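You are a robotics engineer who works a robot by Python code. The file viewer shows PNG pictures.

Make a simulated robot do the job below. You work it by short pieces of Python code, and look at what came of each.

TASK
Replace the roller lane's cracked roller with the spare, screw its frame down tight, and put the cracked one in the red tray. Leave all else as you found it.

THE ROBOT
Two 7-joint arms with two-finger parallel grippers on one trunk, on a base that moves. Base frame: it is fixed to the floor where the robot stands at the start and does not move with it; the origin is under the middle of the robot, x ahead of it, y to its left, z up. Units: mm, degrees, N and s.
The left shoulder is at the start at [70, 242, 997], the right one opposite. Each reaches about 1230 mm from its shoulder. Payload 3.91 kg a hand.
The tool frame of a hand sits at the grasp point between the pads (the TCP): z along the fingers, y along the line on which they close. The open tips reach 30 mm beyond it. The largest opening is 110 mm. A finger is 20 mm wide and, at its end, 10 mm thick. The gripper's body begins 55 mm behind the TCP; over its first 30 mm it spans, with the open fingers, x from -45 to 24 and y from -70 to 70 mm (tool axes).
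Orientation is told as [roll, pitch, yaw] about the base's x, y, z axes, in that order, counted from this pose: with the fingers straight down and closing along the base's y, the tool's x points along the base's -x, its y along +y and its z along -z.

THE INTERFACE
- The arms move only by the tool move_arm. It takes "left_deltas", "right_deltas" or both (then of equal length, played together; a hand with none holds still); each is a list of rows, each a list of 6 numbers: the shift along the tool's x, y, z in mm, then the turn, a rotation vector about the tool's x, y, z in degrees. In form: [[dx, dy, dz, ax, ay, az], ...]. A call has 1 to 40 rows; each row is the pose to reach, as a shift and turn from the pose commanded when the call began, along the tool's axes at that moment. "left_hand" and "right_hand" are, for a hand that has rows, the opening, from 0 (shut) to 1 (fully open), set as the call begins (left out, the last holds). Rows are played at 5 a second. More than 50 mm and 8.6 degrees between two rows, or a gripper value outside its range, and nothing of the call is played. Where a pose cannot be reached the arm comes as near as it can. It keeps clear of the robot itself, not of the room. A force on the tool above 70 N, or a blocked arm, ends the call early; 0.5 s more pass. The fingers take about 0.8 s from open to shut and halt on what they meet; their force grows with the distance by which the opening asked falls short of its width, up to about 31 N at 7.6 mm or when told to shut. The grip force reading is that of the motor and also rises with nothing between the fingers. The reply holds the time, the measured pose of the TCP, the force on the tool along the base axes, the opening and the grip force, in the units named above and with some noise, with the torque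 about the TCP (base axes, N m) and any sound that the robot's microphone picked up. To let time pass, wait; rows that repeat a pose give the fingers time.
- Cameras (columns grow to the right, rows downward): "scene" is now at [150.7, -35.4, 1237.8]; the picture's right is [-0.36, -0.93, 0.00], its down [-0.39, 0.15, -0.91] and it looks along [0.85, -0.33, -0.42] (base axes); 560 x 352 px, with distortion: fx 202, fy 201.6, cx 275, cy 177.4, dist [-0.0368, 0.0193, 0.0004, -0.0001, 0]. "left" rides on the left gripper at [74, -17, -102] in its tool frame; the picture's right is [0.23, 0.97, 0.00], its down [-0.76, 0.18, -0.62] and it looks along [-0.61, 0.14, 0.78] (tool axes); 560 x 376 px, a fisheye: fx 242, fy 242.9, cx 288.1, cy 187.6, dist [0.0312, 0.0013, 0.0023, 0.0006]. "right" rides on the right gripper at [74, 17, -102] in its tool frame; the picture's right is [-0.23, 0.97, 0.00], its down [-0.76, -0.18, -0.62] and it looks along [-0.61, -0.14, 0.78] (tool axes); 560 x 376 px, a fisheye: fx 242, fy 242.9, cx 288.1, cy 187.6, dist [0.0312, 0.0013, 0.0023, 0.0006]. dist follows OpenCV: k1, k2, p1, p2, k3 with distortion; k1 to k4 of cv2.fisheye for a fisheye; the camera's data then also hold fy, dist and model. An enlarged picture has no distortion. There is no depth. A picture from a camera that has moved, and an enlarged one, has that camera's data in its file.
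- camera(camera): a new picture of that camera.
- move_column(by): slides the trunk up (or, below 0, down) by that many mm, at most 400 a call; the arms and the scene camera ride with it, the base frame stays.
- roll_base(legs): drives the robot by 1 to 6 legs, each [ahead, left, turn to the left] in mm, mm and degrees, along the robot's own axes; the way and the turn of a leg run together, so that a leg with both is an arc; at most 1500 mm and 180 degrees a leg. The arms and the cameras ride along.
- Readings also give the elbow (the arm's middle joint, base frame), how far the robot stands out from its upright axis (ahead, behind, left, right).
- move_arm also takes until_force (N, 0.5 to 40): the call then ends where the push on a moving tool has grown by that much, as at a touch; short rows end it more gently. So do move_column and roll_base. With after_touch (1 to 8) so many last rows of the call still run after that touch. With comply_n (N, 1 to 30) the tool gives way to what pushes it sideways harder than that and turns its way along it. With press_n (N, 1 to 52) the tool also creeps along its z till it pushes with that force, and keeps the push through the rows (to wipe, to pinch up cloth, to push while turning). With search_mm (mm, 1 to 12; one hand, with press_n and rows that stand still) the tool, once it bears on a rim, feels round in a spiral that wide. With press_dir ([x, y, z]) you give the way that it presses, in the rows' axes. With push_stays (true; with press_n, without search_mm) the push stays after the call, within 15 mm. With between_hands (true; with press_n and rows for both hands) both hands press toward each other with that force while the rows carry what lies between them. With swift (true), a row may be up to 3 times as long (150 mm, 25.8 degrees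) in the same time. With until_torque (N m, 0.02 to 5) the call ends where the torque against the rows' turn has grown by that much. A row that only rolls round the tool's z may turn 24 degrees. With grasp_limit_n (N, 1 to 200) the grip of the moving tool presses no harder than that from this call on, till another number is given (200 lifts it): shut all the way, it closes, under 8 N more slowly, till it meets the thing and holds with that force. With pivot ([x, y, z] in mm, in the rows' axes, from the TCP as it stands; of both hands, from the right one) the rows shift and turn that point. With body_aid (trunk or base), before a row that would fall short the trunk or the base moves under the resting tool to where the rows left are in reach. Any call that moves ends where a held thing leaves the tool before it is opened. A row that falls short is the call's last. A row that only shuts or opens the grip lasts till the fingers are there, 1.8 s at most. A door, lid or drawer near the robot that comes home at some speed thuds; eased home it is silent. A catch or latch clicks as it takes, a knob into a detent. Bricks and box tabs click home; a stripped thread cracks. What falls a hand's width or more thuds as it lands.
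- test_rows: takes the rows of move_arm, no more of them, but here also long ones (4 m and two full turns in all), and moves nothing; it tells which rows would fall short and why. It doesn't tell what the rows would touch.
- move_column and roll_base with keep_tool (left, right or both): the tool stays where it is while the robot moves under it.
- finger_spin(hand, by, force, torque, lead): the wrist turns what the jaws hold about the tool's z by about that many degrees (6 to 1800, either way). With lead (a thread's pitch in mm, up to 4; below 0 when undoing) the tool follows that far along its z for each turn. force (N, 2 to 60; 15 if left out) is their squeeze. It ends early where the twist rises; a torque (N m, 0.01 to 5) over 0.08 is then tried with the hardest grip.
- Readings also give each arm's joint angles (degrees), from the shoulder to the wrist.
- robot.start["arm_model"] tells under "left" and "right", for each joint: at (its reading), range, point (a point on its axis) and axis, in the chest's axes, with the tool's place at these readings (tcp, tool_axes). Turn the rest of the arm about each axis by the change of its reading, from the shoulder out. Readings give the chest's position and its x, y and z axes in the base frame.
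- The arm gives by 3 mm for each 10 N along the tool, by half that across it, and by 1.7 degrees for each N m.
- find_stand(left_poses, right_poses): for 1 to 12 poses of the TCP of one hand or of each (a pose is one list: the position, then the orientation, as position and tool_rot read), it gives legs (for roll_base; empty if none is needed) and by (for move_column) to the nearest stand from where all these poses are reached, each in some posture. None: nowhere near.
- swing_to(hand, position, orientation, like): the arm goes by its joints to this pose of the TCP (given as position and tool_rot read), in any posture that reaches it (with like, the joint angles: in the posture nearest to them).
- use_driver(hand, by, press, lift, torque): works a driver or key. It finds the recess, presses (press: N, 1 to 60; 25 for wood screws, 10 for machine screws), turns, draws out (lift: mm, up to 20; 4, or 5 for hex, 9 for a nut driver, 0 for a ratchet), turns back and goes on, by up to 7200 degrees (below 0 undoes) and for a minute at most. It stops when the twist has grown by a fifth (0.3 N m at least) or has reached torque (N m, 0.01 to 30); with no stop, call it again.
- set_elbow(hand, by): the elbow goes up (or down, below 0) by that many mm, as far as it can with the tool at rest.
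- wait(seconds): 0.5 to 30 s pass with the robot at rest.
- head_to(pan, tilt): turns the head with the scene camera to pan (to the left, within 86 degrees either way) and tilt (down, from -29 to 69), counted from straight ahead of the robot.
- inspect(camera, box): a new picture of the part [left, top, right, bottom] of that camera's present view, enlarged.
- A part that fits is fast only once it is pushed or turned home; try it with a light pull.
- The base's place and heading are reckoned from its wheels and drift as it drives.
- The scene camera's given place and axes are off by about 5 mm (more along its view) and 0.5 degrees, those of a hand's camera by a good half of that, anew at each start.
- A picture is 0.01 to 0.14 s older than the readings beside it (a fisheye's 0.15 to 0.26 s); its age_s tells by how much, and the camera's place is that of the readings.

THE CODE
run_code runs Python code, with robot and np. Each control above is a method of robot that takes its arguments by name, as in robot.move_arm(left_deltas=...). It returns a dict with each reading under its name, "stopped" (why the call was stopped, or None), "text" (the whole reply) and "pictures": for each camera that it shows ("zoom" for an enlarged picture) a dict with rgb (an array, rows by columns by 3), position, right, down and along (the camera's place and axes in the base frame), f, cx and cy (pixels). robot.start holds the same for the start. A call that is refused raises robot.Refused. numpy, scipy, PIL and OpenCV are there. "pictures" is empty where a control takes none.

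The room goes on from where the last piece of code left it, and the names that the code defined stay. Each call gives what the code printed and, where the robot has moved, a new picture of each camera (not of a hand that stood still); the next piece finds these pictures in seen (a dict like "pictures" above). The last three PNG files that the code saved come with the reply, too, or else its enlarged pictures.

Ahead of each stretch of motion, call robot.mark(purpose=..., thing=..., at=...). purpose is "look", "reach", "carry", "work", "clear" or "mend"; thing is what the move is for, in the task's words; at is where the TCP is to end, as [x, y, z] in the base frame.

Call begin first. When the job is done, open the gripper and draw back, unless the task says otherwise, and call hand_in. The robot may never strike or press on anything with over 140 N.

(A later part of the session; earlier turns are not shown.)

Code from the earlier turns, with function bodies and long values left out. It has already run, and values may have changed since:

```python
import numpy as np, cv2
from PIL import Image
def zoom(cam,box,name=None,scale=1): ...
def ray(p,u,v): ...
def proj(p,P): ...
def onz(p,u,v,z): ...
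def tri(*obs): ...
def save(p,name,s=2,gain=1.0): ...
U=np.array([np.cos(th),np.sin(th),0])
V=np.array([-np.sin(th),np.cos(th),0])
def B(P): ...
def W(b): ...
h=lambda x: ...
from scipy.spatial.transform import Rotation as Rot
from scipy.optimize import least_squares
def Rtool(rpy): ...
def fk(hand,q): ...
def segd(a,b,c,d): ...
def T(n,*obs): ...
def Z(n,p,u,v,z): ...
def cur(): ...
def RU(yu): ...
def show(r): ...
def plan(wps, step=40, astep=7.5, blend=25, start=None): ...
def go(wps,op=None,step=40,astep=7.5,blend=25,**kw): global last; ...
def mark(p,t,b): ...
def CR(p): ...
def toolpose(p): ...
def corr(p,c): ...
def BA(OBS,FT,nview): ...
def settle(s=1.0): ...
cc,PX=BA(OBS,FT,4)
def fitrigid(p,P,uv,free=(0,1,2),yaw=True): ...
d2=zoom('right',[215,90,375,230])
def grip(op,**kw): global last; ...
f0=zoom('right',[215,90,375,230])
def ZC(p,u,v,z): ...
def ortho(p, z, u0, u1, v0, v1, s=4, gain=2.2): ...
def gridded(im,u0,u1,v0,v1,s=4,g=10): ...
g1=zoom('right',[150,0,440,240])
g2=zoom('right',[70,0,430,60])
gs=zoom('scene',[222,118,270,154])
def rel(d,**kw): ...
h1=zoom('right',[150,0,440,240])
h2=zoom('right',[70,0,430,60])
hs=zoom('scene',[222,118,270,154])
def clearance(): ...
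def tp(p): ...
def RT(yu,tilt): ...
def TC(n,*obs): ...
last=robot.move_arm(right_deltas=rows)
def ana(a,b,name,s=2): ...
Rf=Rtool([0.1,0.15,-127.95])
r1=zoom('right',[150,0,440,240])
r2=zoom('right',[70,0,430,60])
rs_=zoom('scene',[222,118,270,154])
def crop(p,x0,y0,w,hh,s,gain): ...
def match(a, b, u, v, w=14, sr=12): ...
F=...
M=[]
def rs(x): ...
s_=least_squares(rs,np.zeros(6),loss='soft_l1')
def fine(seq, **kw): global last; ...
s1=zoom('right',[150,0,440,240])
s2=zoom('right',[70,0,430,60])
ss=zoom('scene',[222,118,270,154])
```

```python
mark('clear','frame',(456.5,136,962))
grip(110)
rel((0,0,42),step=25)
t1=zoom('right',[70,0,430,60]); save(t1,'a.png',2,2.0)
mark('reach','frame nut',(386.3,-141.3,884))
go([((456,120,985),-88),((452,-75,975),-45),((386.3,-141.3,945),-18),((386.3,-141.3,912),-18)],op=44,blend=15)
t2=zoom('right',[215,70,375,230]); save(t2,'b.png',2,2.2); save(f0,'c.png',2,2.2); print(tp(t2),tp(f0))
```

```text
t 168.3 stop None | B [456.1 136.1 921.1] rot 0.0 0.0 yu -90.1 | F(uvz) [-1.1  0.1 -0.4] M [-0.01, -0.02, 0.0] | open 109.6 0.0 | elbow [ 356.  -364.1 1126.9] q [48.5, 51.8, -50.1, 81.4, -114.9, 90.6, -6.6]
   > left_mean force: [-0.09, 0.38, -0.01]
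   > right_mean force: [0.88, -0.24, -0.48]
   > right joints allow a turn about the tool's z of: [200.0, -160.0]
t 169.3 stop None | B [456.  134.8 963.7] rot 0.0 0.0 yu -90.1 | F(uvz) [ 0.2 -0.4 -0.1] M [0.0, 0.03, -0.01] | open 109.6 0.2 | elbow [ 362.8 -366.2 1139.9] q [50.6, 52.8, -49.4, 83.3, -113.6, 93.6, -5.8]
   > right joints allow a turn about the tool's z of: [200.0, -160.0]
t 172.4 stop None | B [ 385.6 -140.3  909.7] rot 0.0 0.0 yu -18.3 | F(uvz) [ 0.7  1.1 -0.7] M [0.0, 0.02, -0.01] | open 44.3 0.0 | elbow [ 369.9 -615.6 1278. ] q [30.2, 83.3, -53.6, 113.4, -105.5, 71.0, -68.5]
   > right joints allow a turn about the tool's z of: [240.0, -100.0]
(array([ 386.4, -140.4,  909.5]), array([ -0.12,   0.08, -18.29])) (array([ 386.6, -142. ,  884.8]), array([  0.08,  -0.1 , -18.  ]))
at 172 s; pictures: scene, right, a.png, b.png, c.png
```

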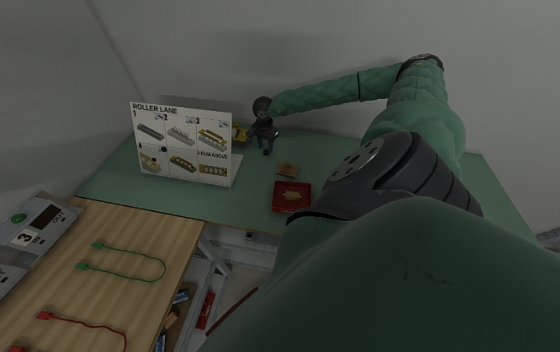

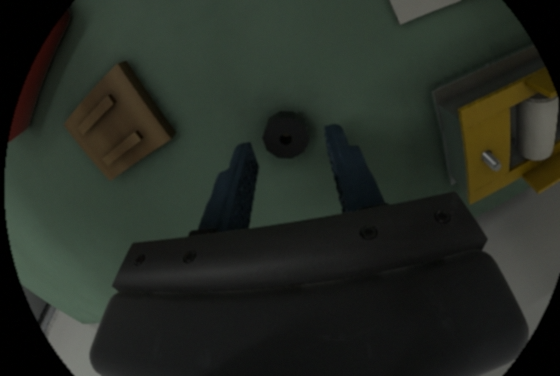

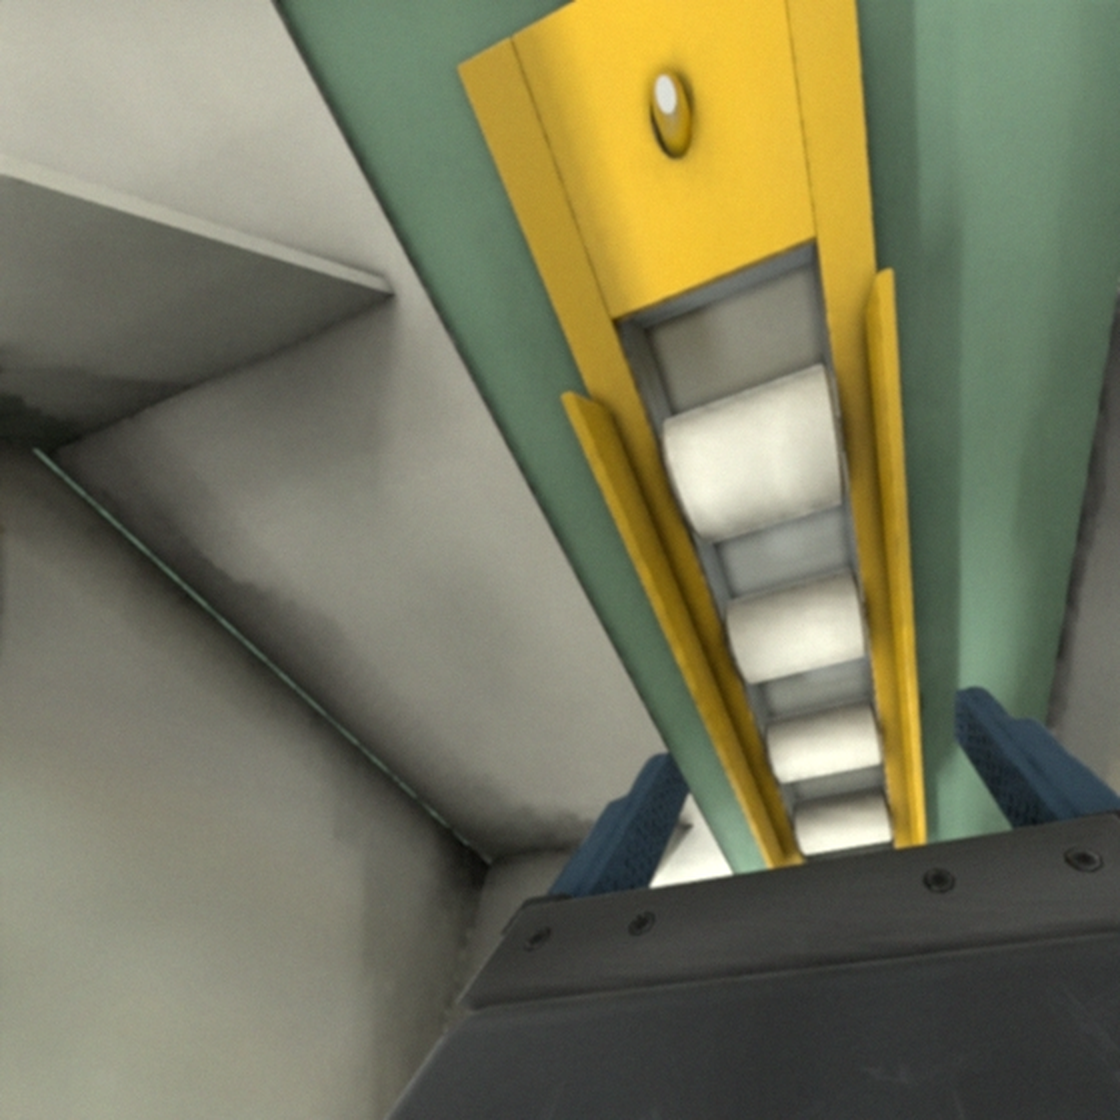

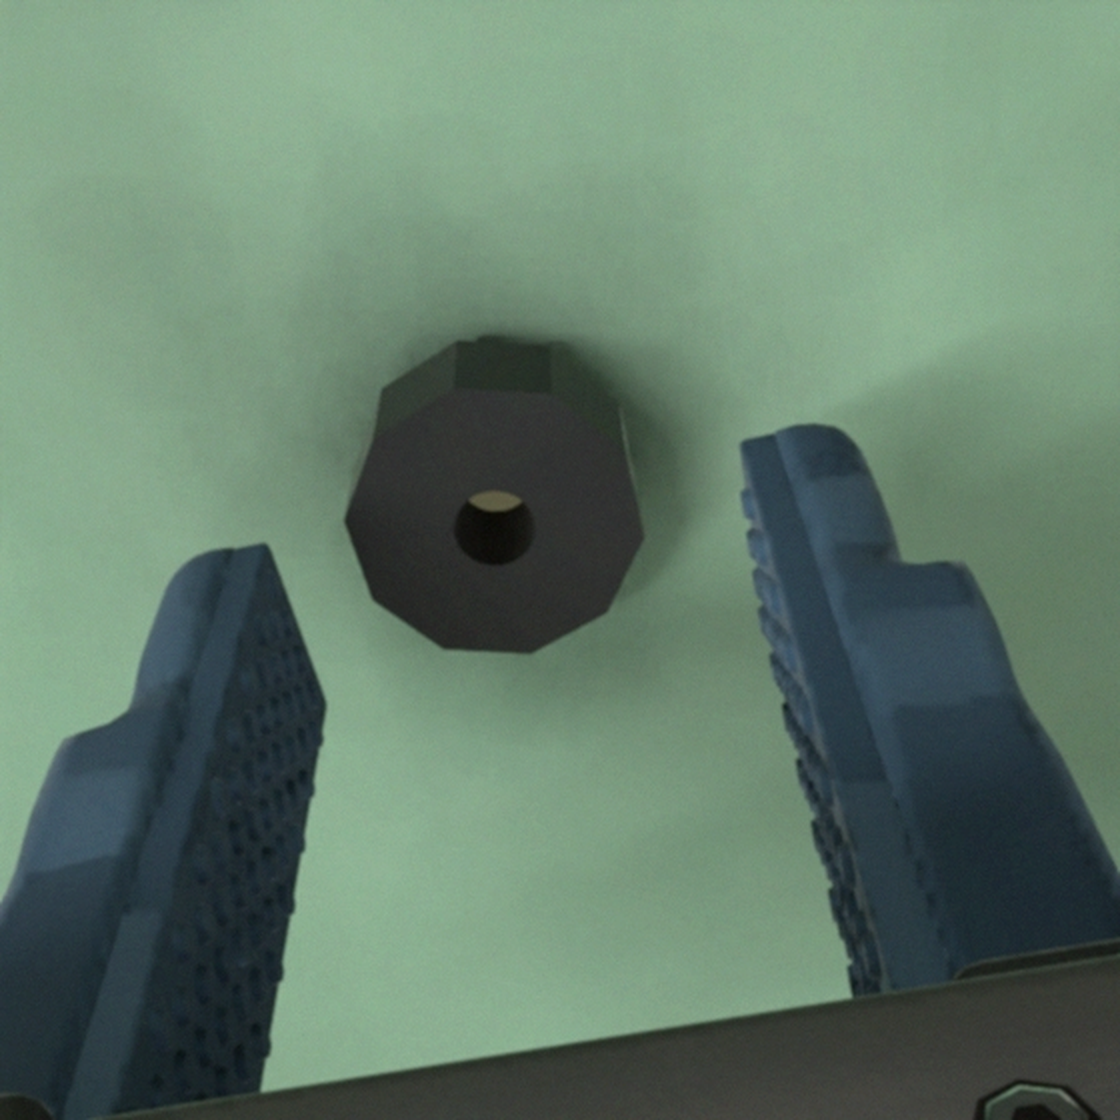

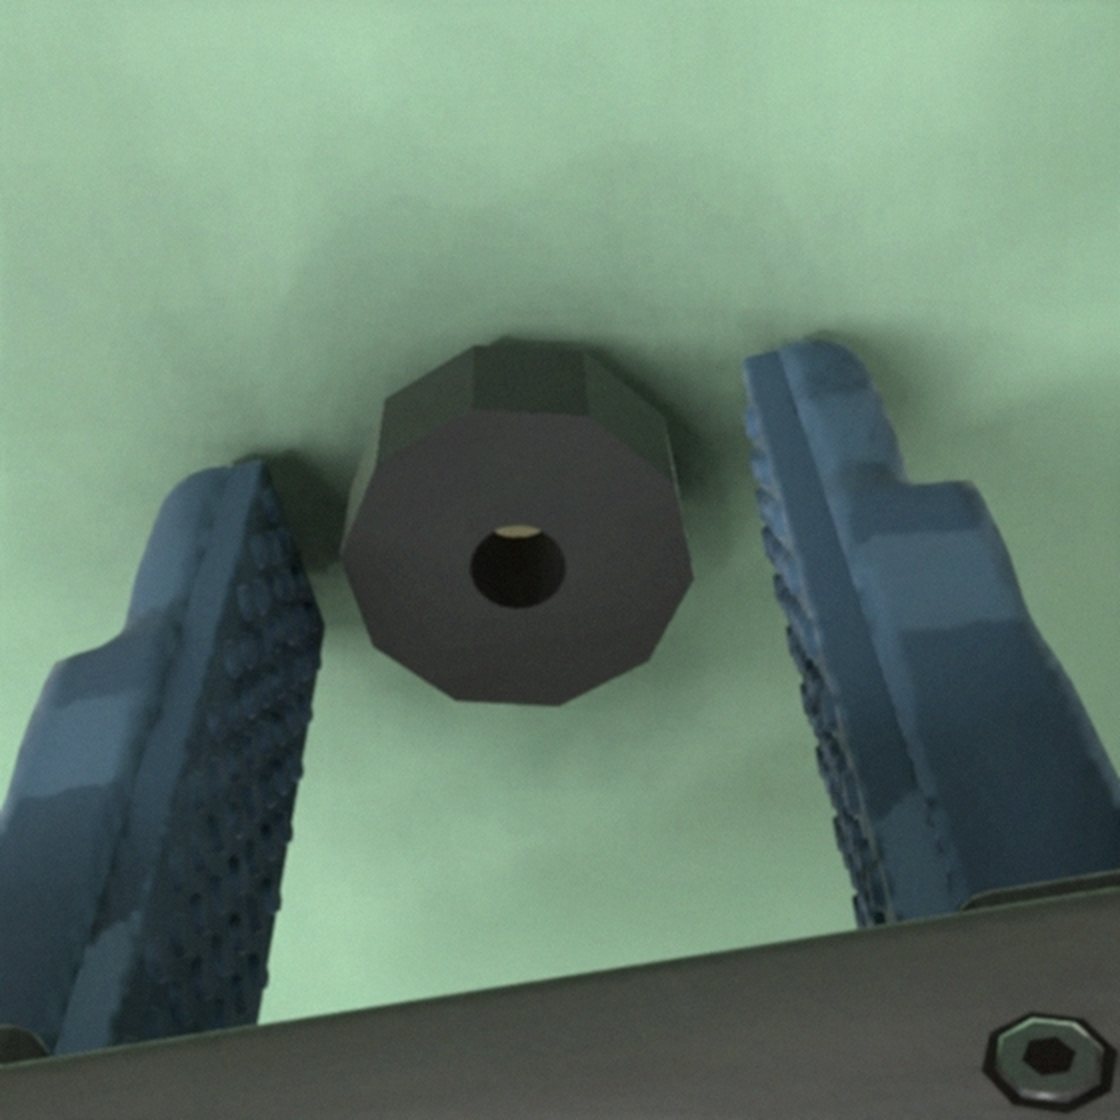

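```python
nb_=ZC(t2,494,528,868); print(nb_,ZC(f0,518,566,868))
d=nb_-tp(t2)[0]; print(d)
tg=B(last['right_position'])+d; tg[2]=884.0
go([(tg,-18)],step=10,until_force=6)
u0=zoom('right',[215,90,375,230])
grip(0)
u1=zoom('right',[215,90,375,230]); save(u1,'a.png',2,2.2); ana(d2,u1,'b.png'); print(tp(u1))
```

```text
[ 385.  -142.9  868. ] [ 385.8 -141.9  868. ]
[ -1.4  -2.5 -41.5]
t 173.8 stop None | B [ 384.4 -142.2  885.8] rot -0.1 0.1 yu -17.8 | F(uvz) [ 0.4 -0.5 -1.1] M [0.0, 0.0, -0.02] | open 44.3 0.0 | elbow [ 370.4 -611.7 1265. ] q [29.0, 82.4, -54.4, 112.3, -106.8, 69.4, -68.9]
   > right joints allow a turn about the tool's z of: [240.0, -100.0]
t 174.7 stop None | B [ 384.5 -142.1  885.7] rot -0.2 0.2 yu -17.8 | F(uvz) [0.1 1.1 0.7] M [0.02, -0.02, 0.0] | open 31.0 31.3 | elbow [ 370.4 -611.7 1265. ] q [29.0, 82.3, -54.4, 112.2, -106.6, 69.4, -69.1]
   > left_mean force: [-0.15, 0.04, 0.13]
   > right_mean force: [-0.16, -0.19, 0.06]
   > right joints allow a turn about the tool's z of: [240.0, -100.0]
(array([ 386.2, -142.7,  886.4]), array([ -0.14,   0.32, -17.81]))
at 175 s; pictures: scene, right, a.png, b.png
```

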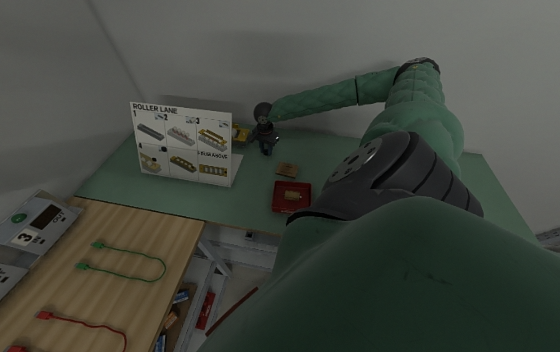

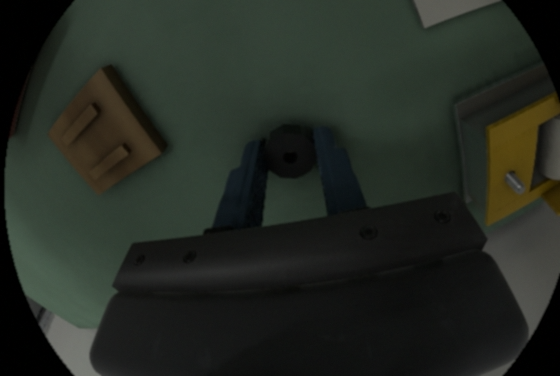

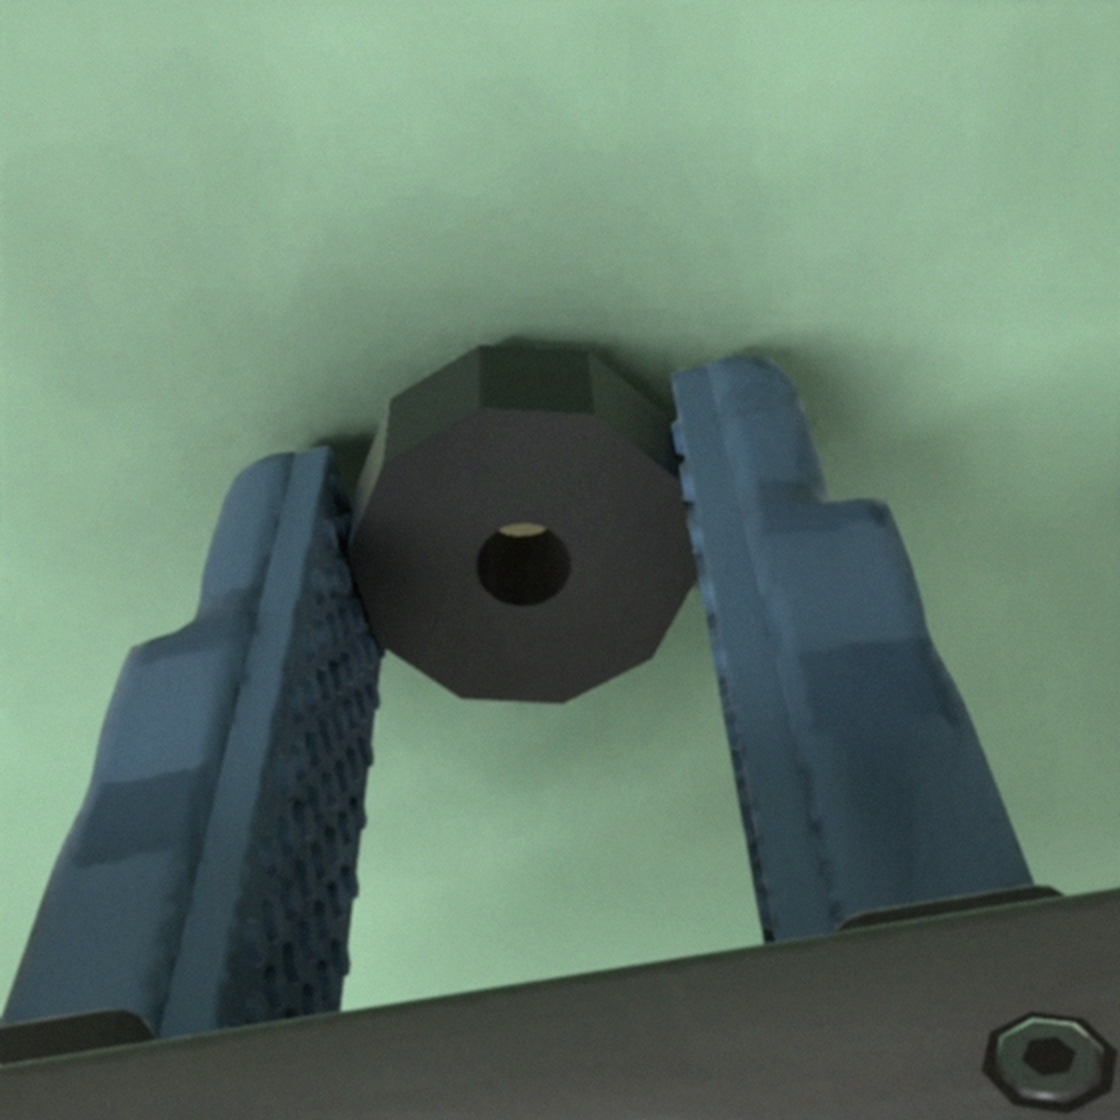

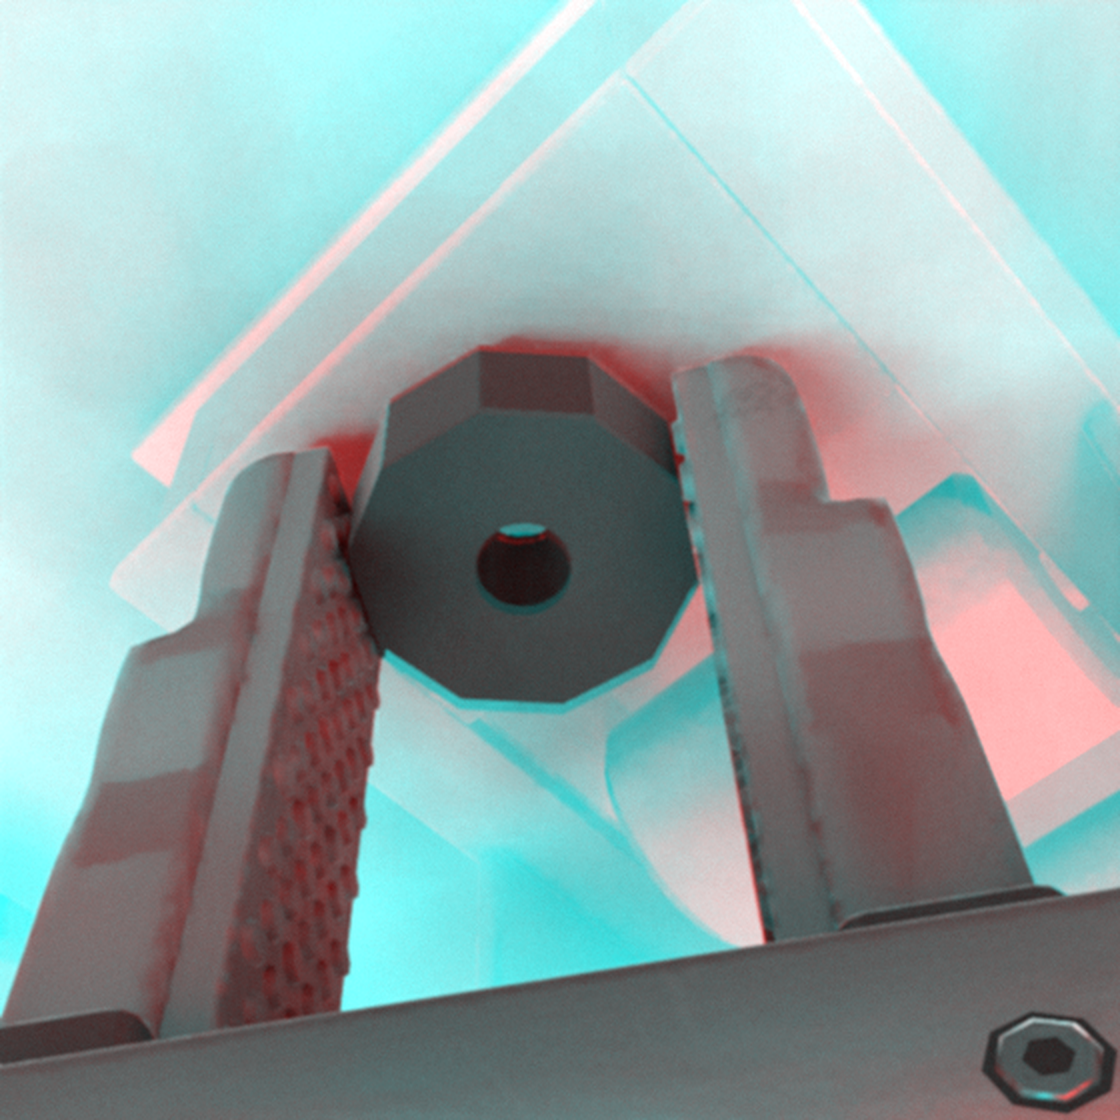

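```python
mark('carry','frame nut',(457.5,-13.2,935))
go([((384.5,-142.1,945),-15),((457.5,-13.2,968),57),((457.5,-13.2,944),59)],blend=15,step=35)
v1=zoom('right',[215,90,375,230]); ana(d2,v1,'a.png'); print(tp(v1),tp(d2))
v2=zoom('right',[190,30,400,230]); save(v2,'b.png',2,2.2)
vs=zoom('scene',[222,118,270,154]); save(vs,'c.png',2,2.2)
```

```text
t 177.9 stop None | B [457.  -13.1 945.6] rot -0.3 -0.3 yu 59.0 | F(uvz) [ 0.  -0.4 -0.3] M [-0.02, 0.01, -0.01] | open 31.0 31.0 | elbow [ 382.3 -514.9 1200.8] q [42.3, 69.6, -52.0, 97.8, -106.7, 84.0, -152.5]
   > right joints allow a turn about the tool's z of: [330.0, -20.0]
(array([456.4, -13.5, 945.1]), array([-0.43, -0.26, 58.94])) (array([457.3, -12.4, 934.3]), array([ 0.21, -0.25, 58.94]))
at 178 s; pictures: scene, right, a.png, b.png, c.png
```

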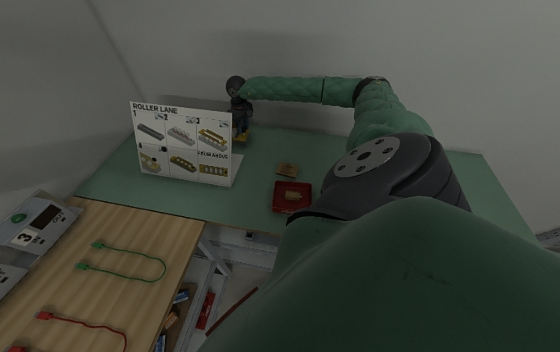

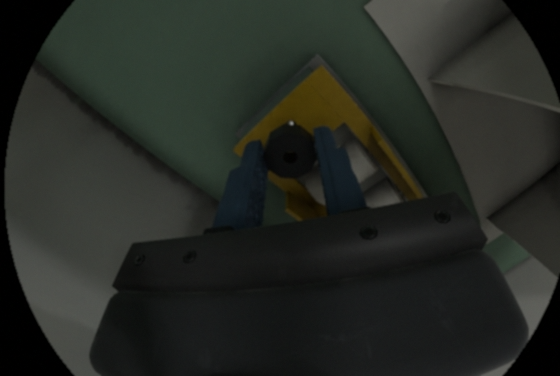

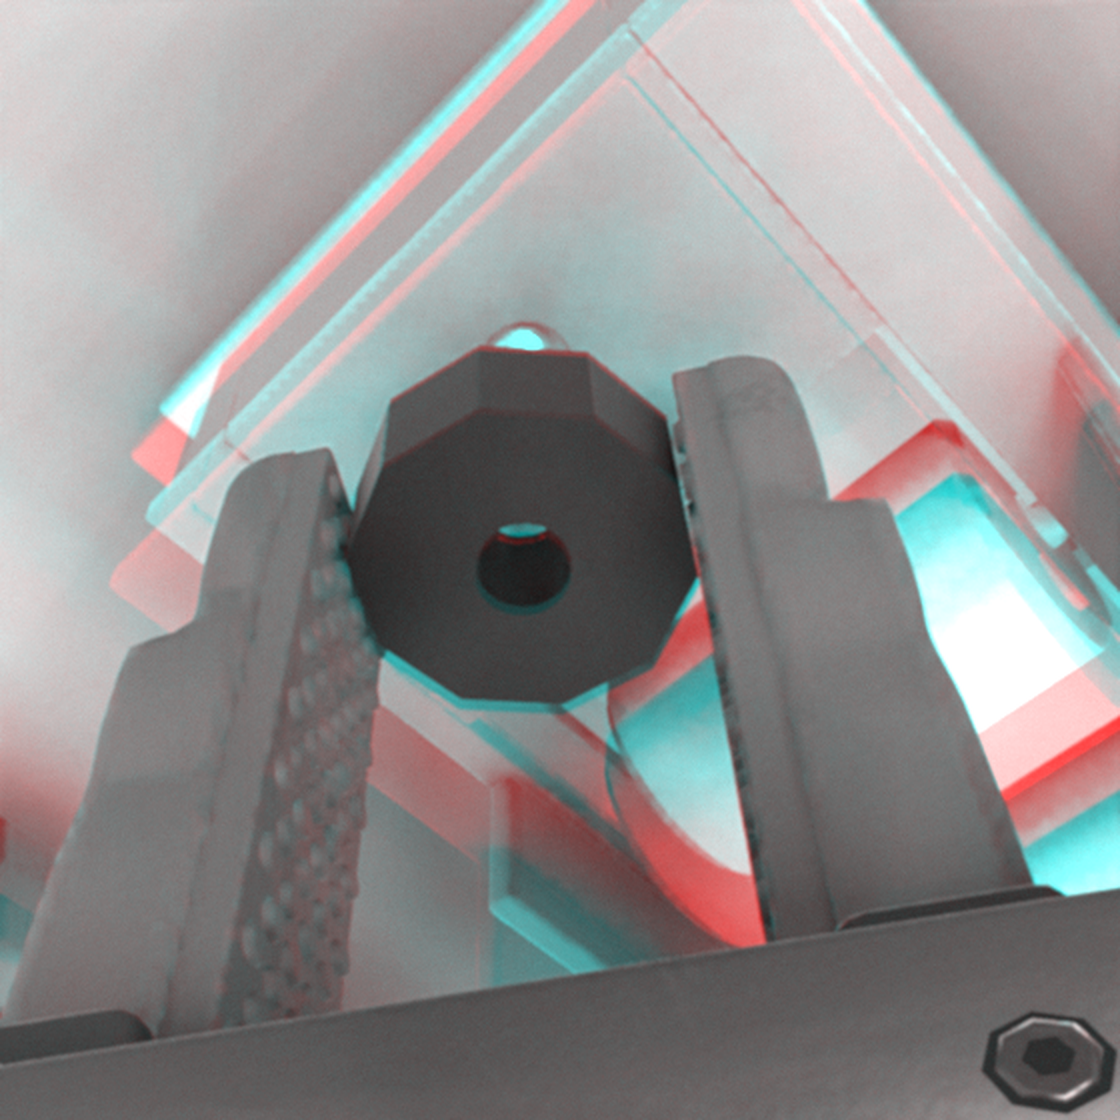

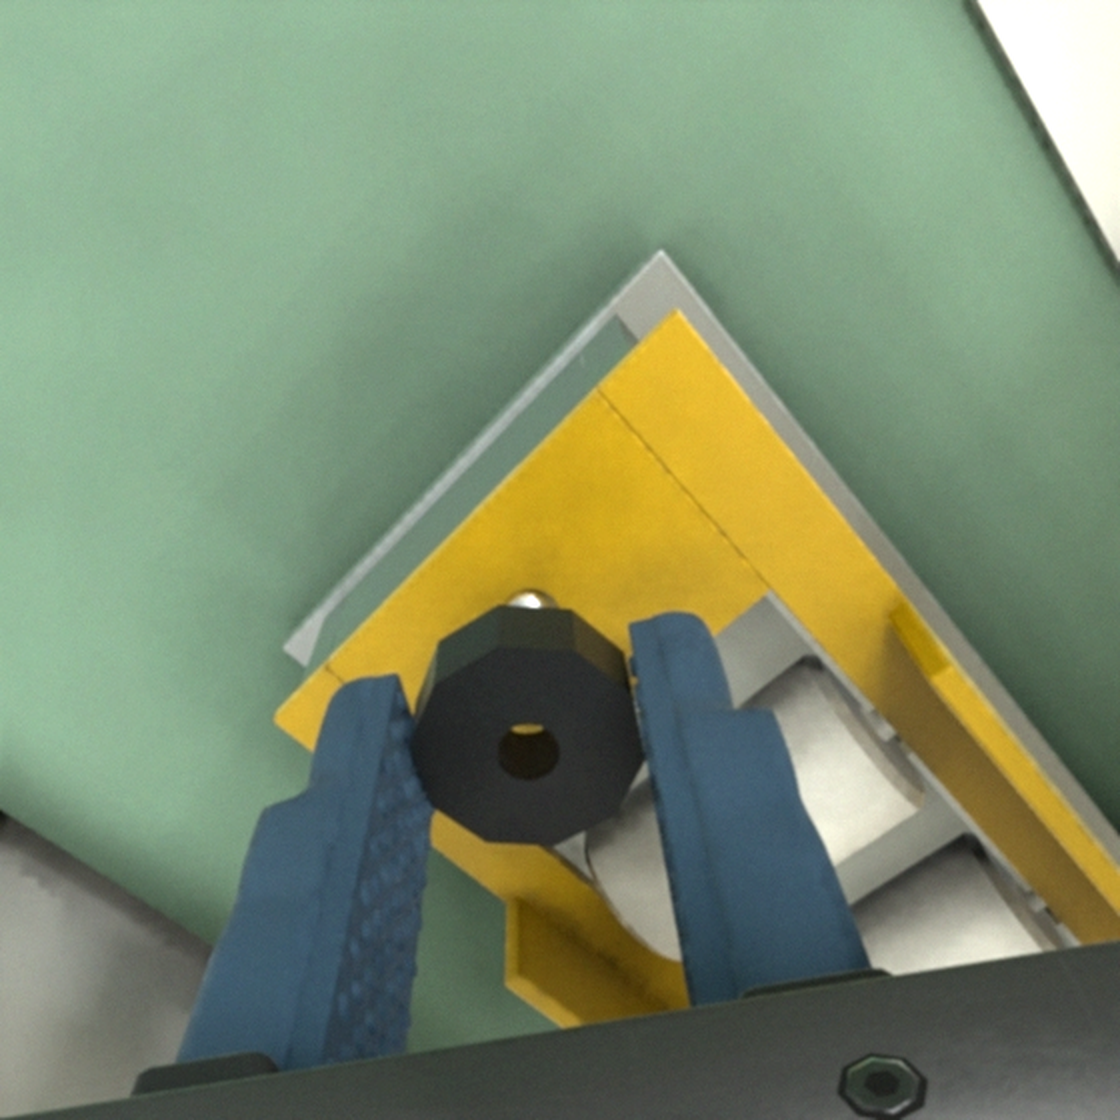

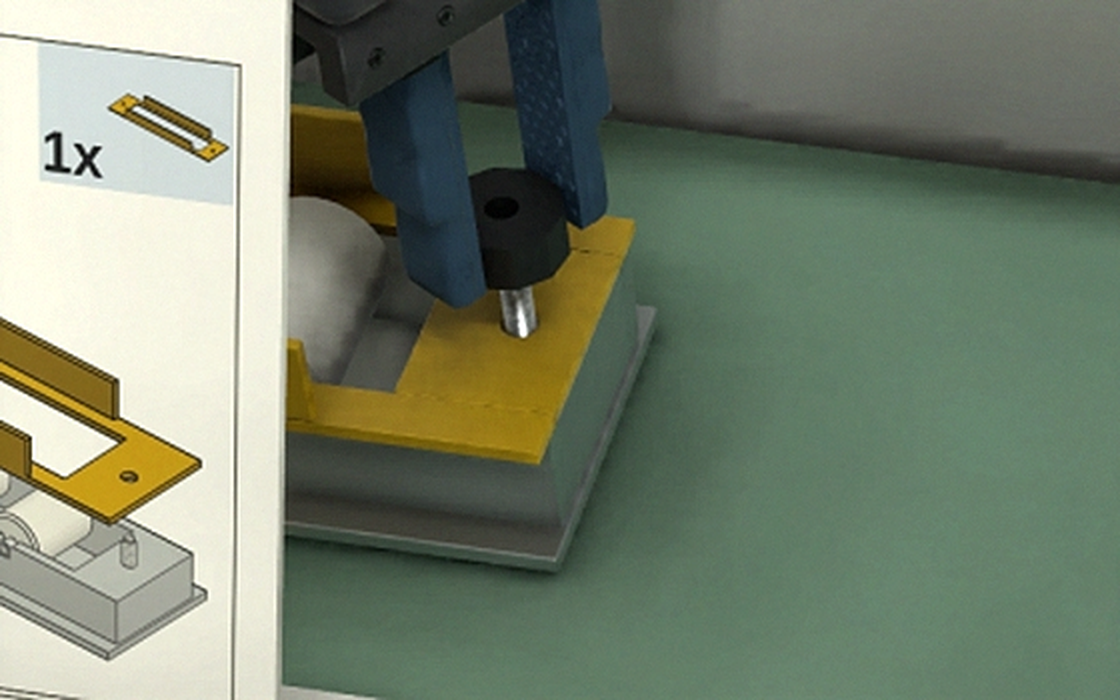

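```python
c_a,c_b=ZC(v2,680,311,888),ZC(v2,274,718,888); w_=ZC(v2,771,593,888); print(c_a,c_b,w_,(c_a+c_b)/2+[0,17.9,0])
he=ZC(v2,524,590,888); print('hole',he+4.75*np.array([0.515,0.857,0]))
print('foot',ZC(v2,661,251,853),ZC(v2,284,649,853))
tz=tp(v2)[0][2]; print('nut',ZC(v2,528,751,tz-17.6))
print('ref d2: corner',ZC(d2,109,583,888),ZC(d2,896,386,888),'foot',ZC(d2,131,456,853),'nut',ZC(d2,523,571,934.3-15.4))
```

```text
[409.9 -32.1 888. ] [500.  -31.8 888. ] [424.7   9.3 888. ] [454.95 -14.05 888.  ]
hole [455.04625 -14.32925 888.     ]
foot [407.9 -33.3 853. ] [506.7 -32.4 853. ]
nut [456.  -13.9 927.5]
ref d2: corner [503.9 -30.3 888. ] [426.7  11.8 888. ] foot [508.8 -31.6 853. ] nut [456.5 -13.  918.9]
at 178 s; pictures: none, as the robot has not moved
```

```python
b=B(last['right_position']); Rn=Rtool([-0.1,0.05,59-38])
sh=(Rn-cur()[1])@np.array([0,0,33.]); tg=b+[-0.9-sh@U,-0.1-sh@V,0]; print(tg)
go([(tg+[0,0,-3],Rn),(tg+[0,0,-21],Rn)],step=1.6,blend=0,until_force=4)
w1=zoom('right',[215,90,375,230]); save(w1,'a.png',2,2.5); print(tp(w1))
ws=zoom('scene',[222,118,270,154]); save(ws,'c.png',2,2.2)
```

```text
[456.3025605  -13.08653796 945.6       ]
t 180.7 stop stopped in row 12 (right hand): the force on the tool changed by as much as was asked; the commanded pose now lies on the row's line, as far along as the tool got | B [456.5 -13.2 931.2] rot 0.1 -0.1 yu 58.8 | F(uvz) [ 2.9  1.6 -0.6] M [0.0, -0.07, 0.0] | open 30.9 31.1 | elbow [ 380.4 -512.8 1197.7] q [41.7, 69.2, -52.3, 97.0, -106.7, 83.0, -152.9]
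   > right joints allow a turn about the tool's z of: [340.0, -20.0]
   > stopped in row 12 (right hand): the force on the tool changed by as much as was asked; the commanded pose now lies on the row's line, as far along as the tool got
(array([457.3, -12.2, 931.8]), array([ 0.06, -0.06, 58.89]))
at 181 s; pictures: scene, right, a.png, c.png
```

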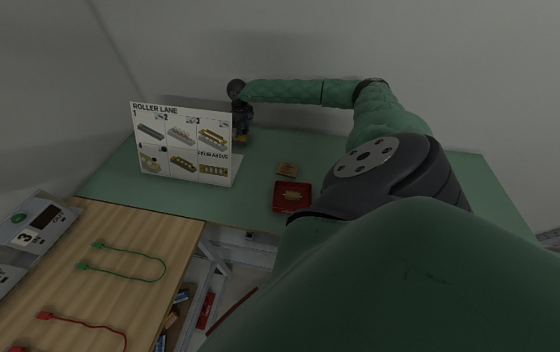

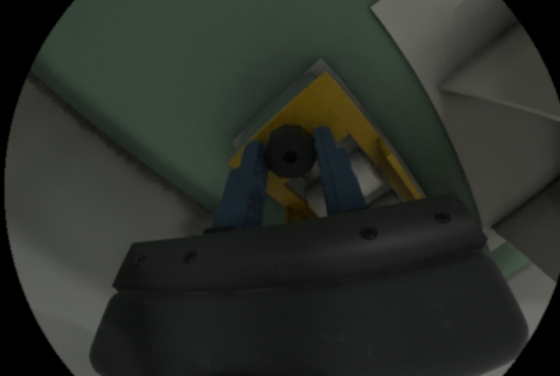

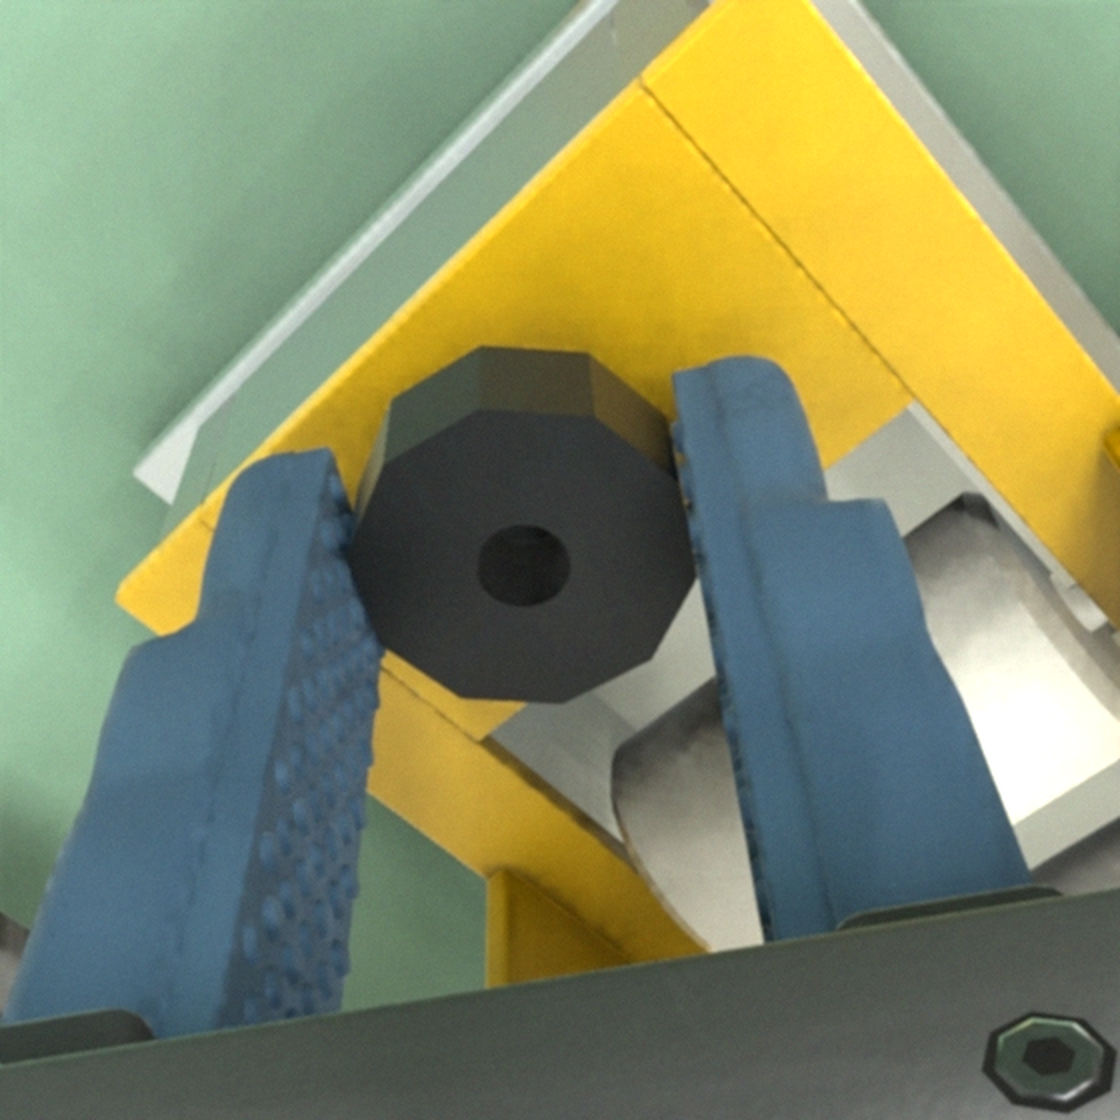

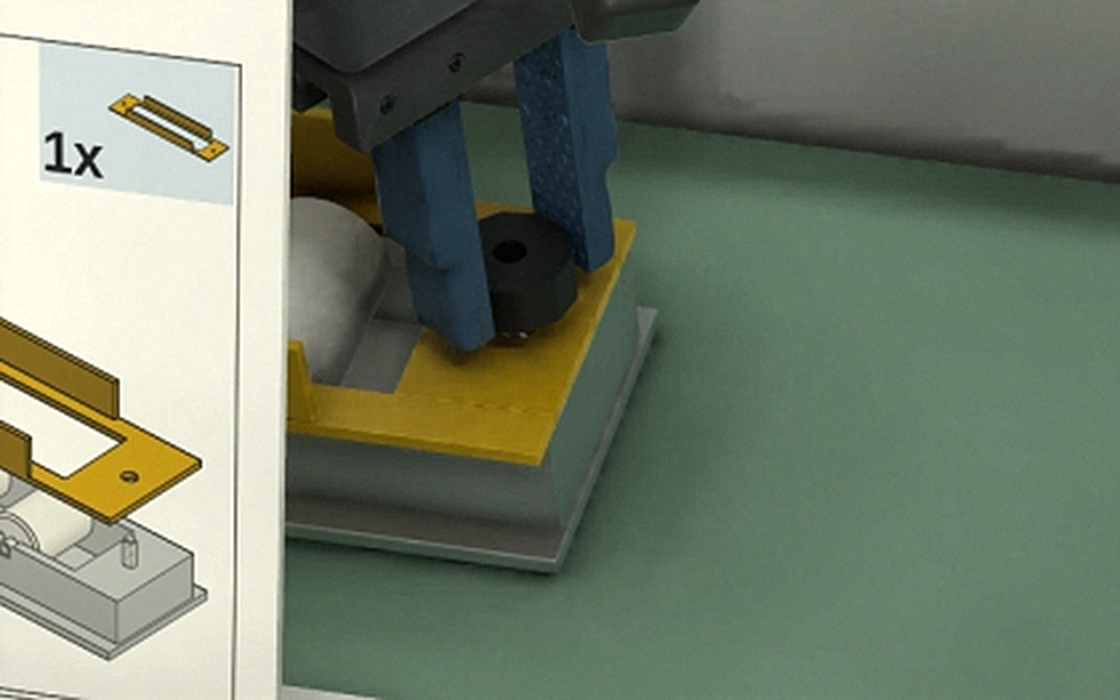

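```python
mark('work','frame nut',(457,-13,924))
p,Rc=cur(); d=Rc.T@(0.5*U+0.25*V)
last=robot.move_arm(right_deltas=[[float(d[0]),float(d[1]),0,0,0,8.0*(i+1)] for i in range(15)],press_n=4); show(last)
w2=zoom('right',[215,90,375,230]); save(w2,'a.png',2,2.5); print(tp(w2))
ws=zoom('scene',[222,118,270,154]); save(ws,'c.png',2,2.2)
```

```text
t 184.2 stop None | B [456.9 -12.6 930.6] rot 0.0 0.1 yu -61.2 | F(uvz) [3.1 5.3 3.2] M [-0.02, -0.07, 0.04] | open 30.9 30.7 | elbow [ 372.5 -513.9 1169.5] q [36.0, 67.2, -44.4, 96.9, -109.2, 85.8, -33.7]
   > right joints allow a turn about the tool's z of: [220.0, -140.0]
(array([458.2, -13.8, 930.7]), array([  0.19,   0.12, -61.3 ]))
at 184 s; pictures: scene, right, a.png, c.png
```

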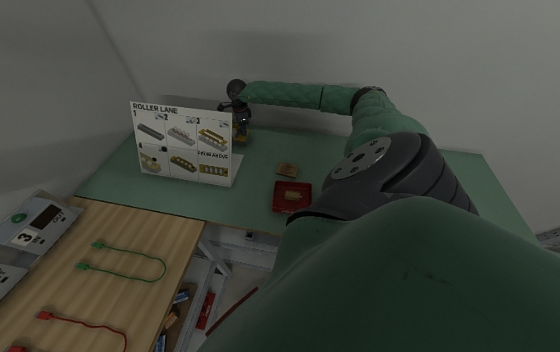

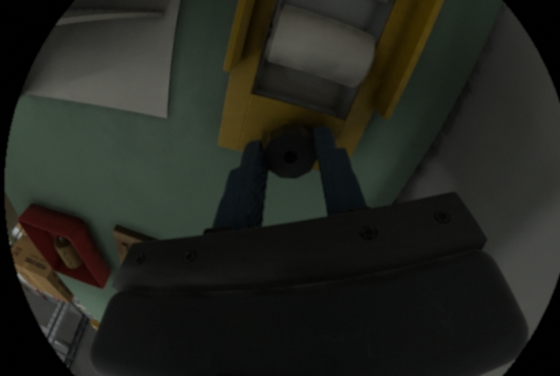

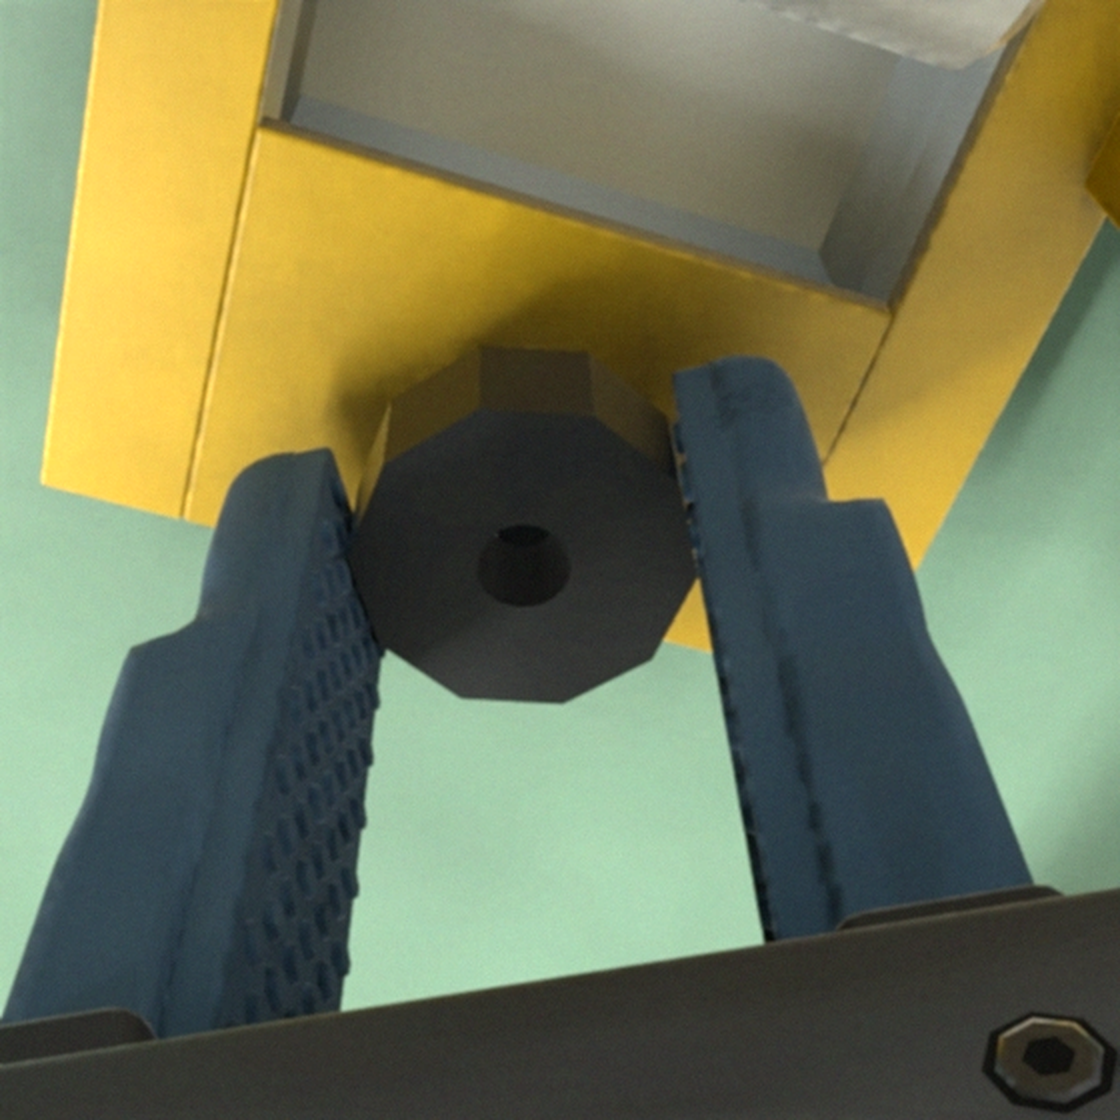

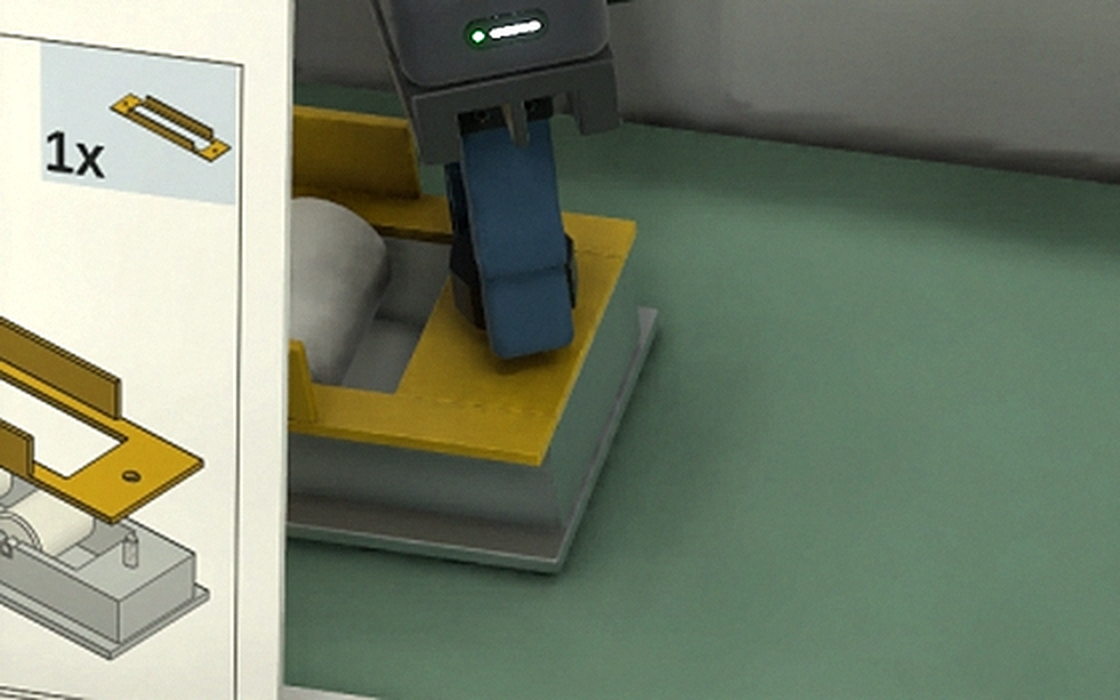

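```python
last=robot.finger_spin(hand='right',by=720,force=20,torque=0.3,lead=1.3); show(last)
x1=zoom('right',[215,90,375,230]); save(x1,'a.png',2,2.5); print(tp(x1))
xs=zoom('scene',[222,118,270,154]); save(xs,'c.png',2,2.2)
```

```text
t 210.6 stop None | B [456.3 -11.6 930.4] rot -0.2 -0.9 yu 118.8 | F(uvz) [-0.6  0.7  0.4] M [-0.01, -0.03, 0.0] | open 47.9 0.2 | elbow [ 354.9 -517.  1132. ] q [28.3, 63.5, -32.7, 97.0, -113.1, 89.9, 144.3]
   > left_mean force: [0.02, -0.09, 0.19]
   > right_mean force: [0.77, -0.62, 0.21]
   > fingers rolled: 720.0
   > strokes: 5
(array([456.2, -12.9, 930.7]), array([ -0.2 ,  -0.99, 118.83]))
at 211 s; pictures: scene, right, a.png, c.png
```

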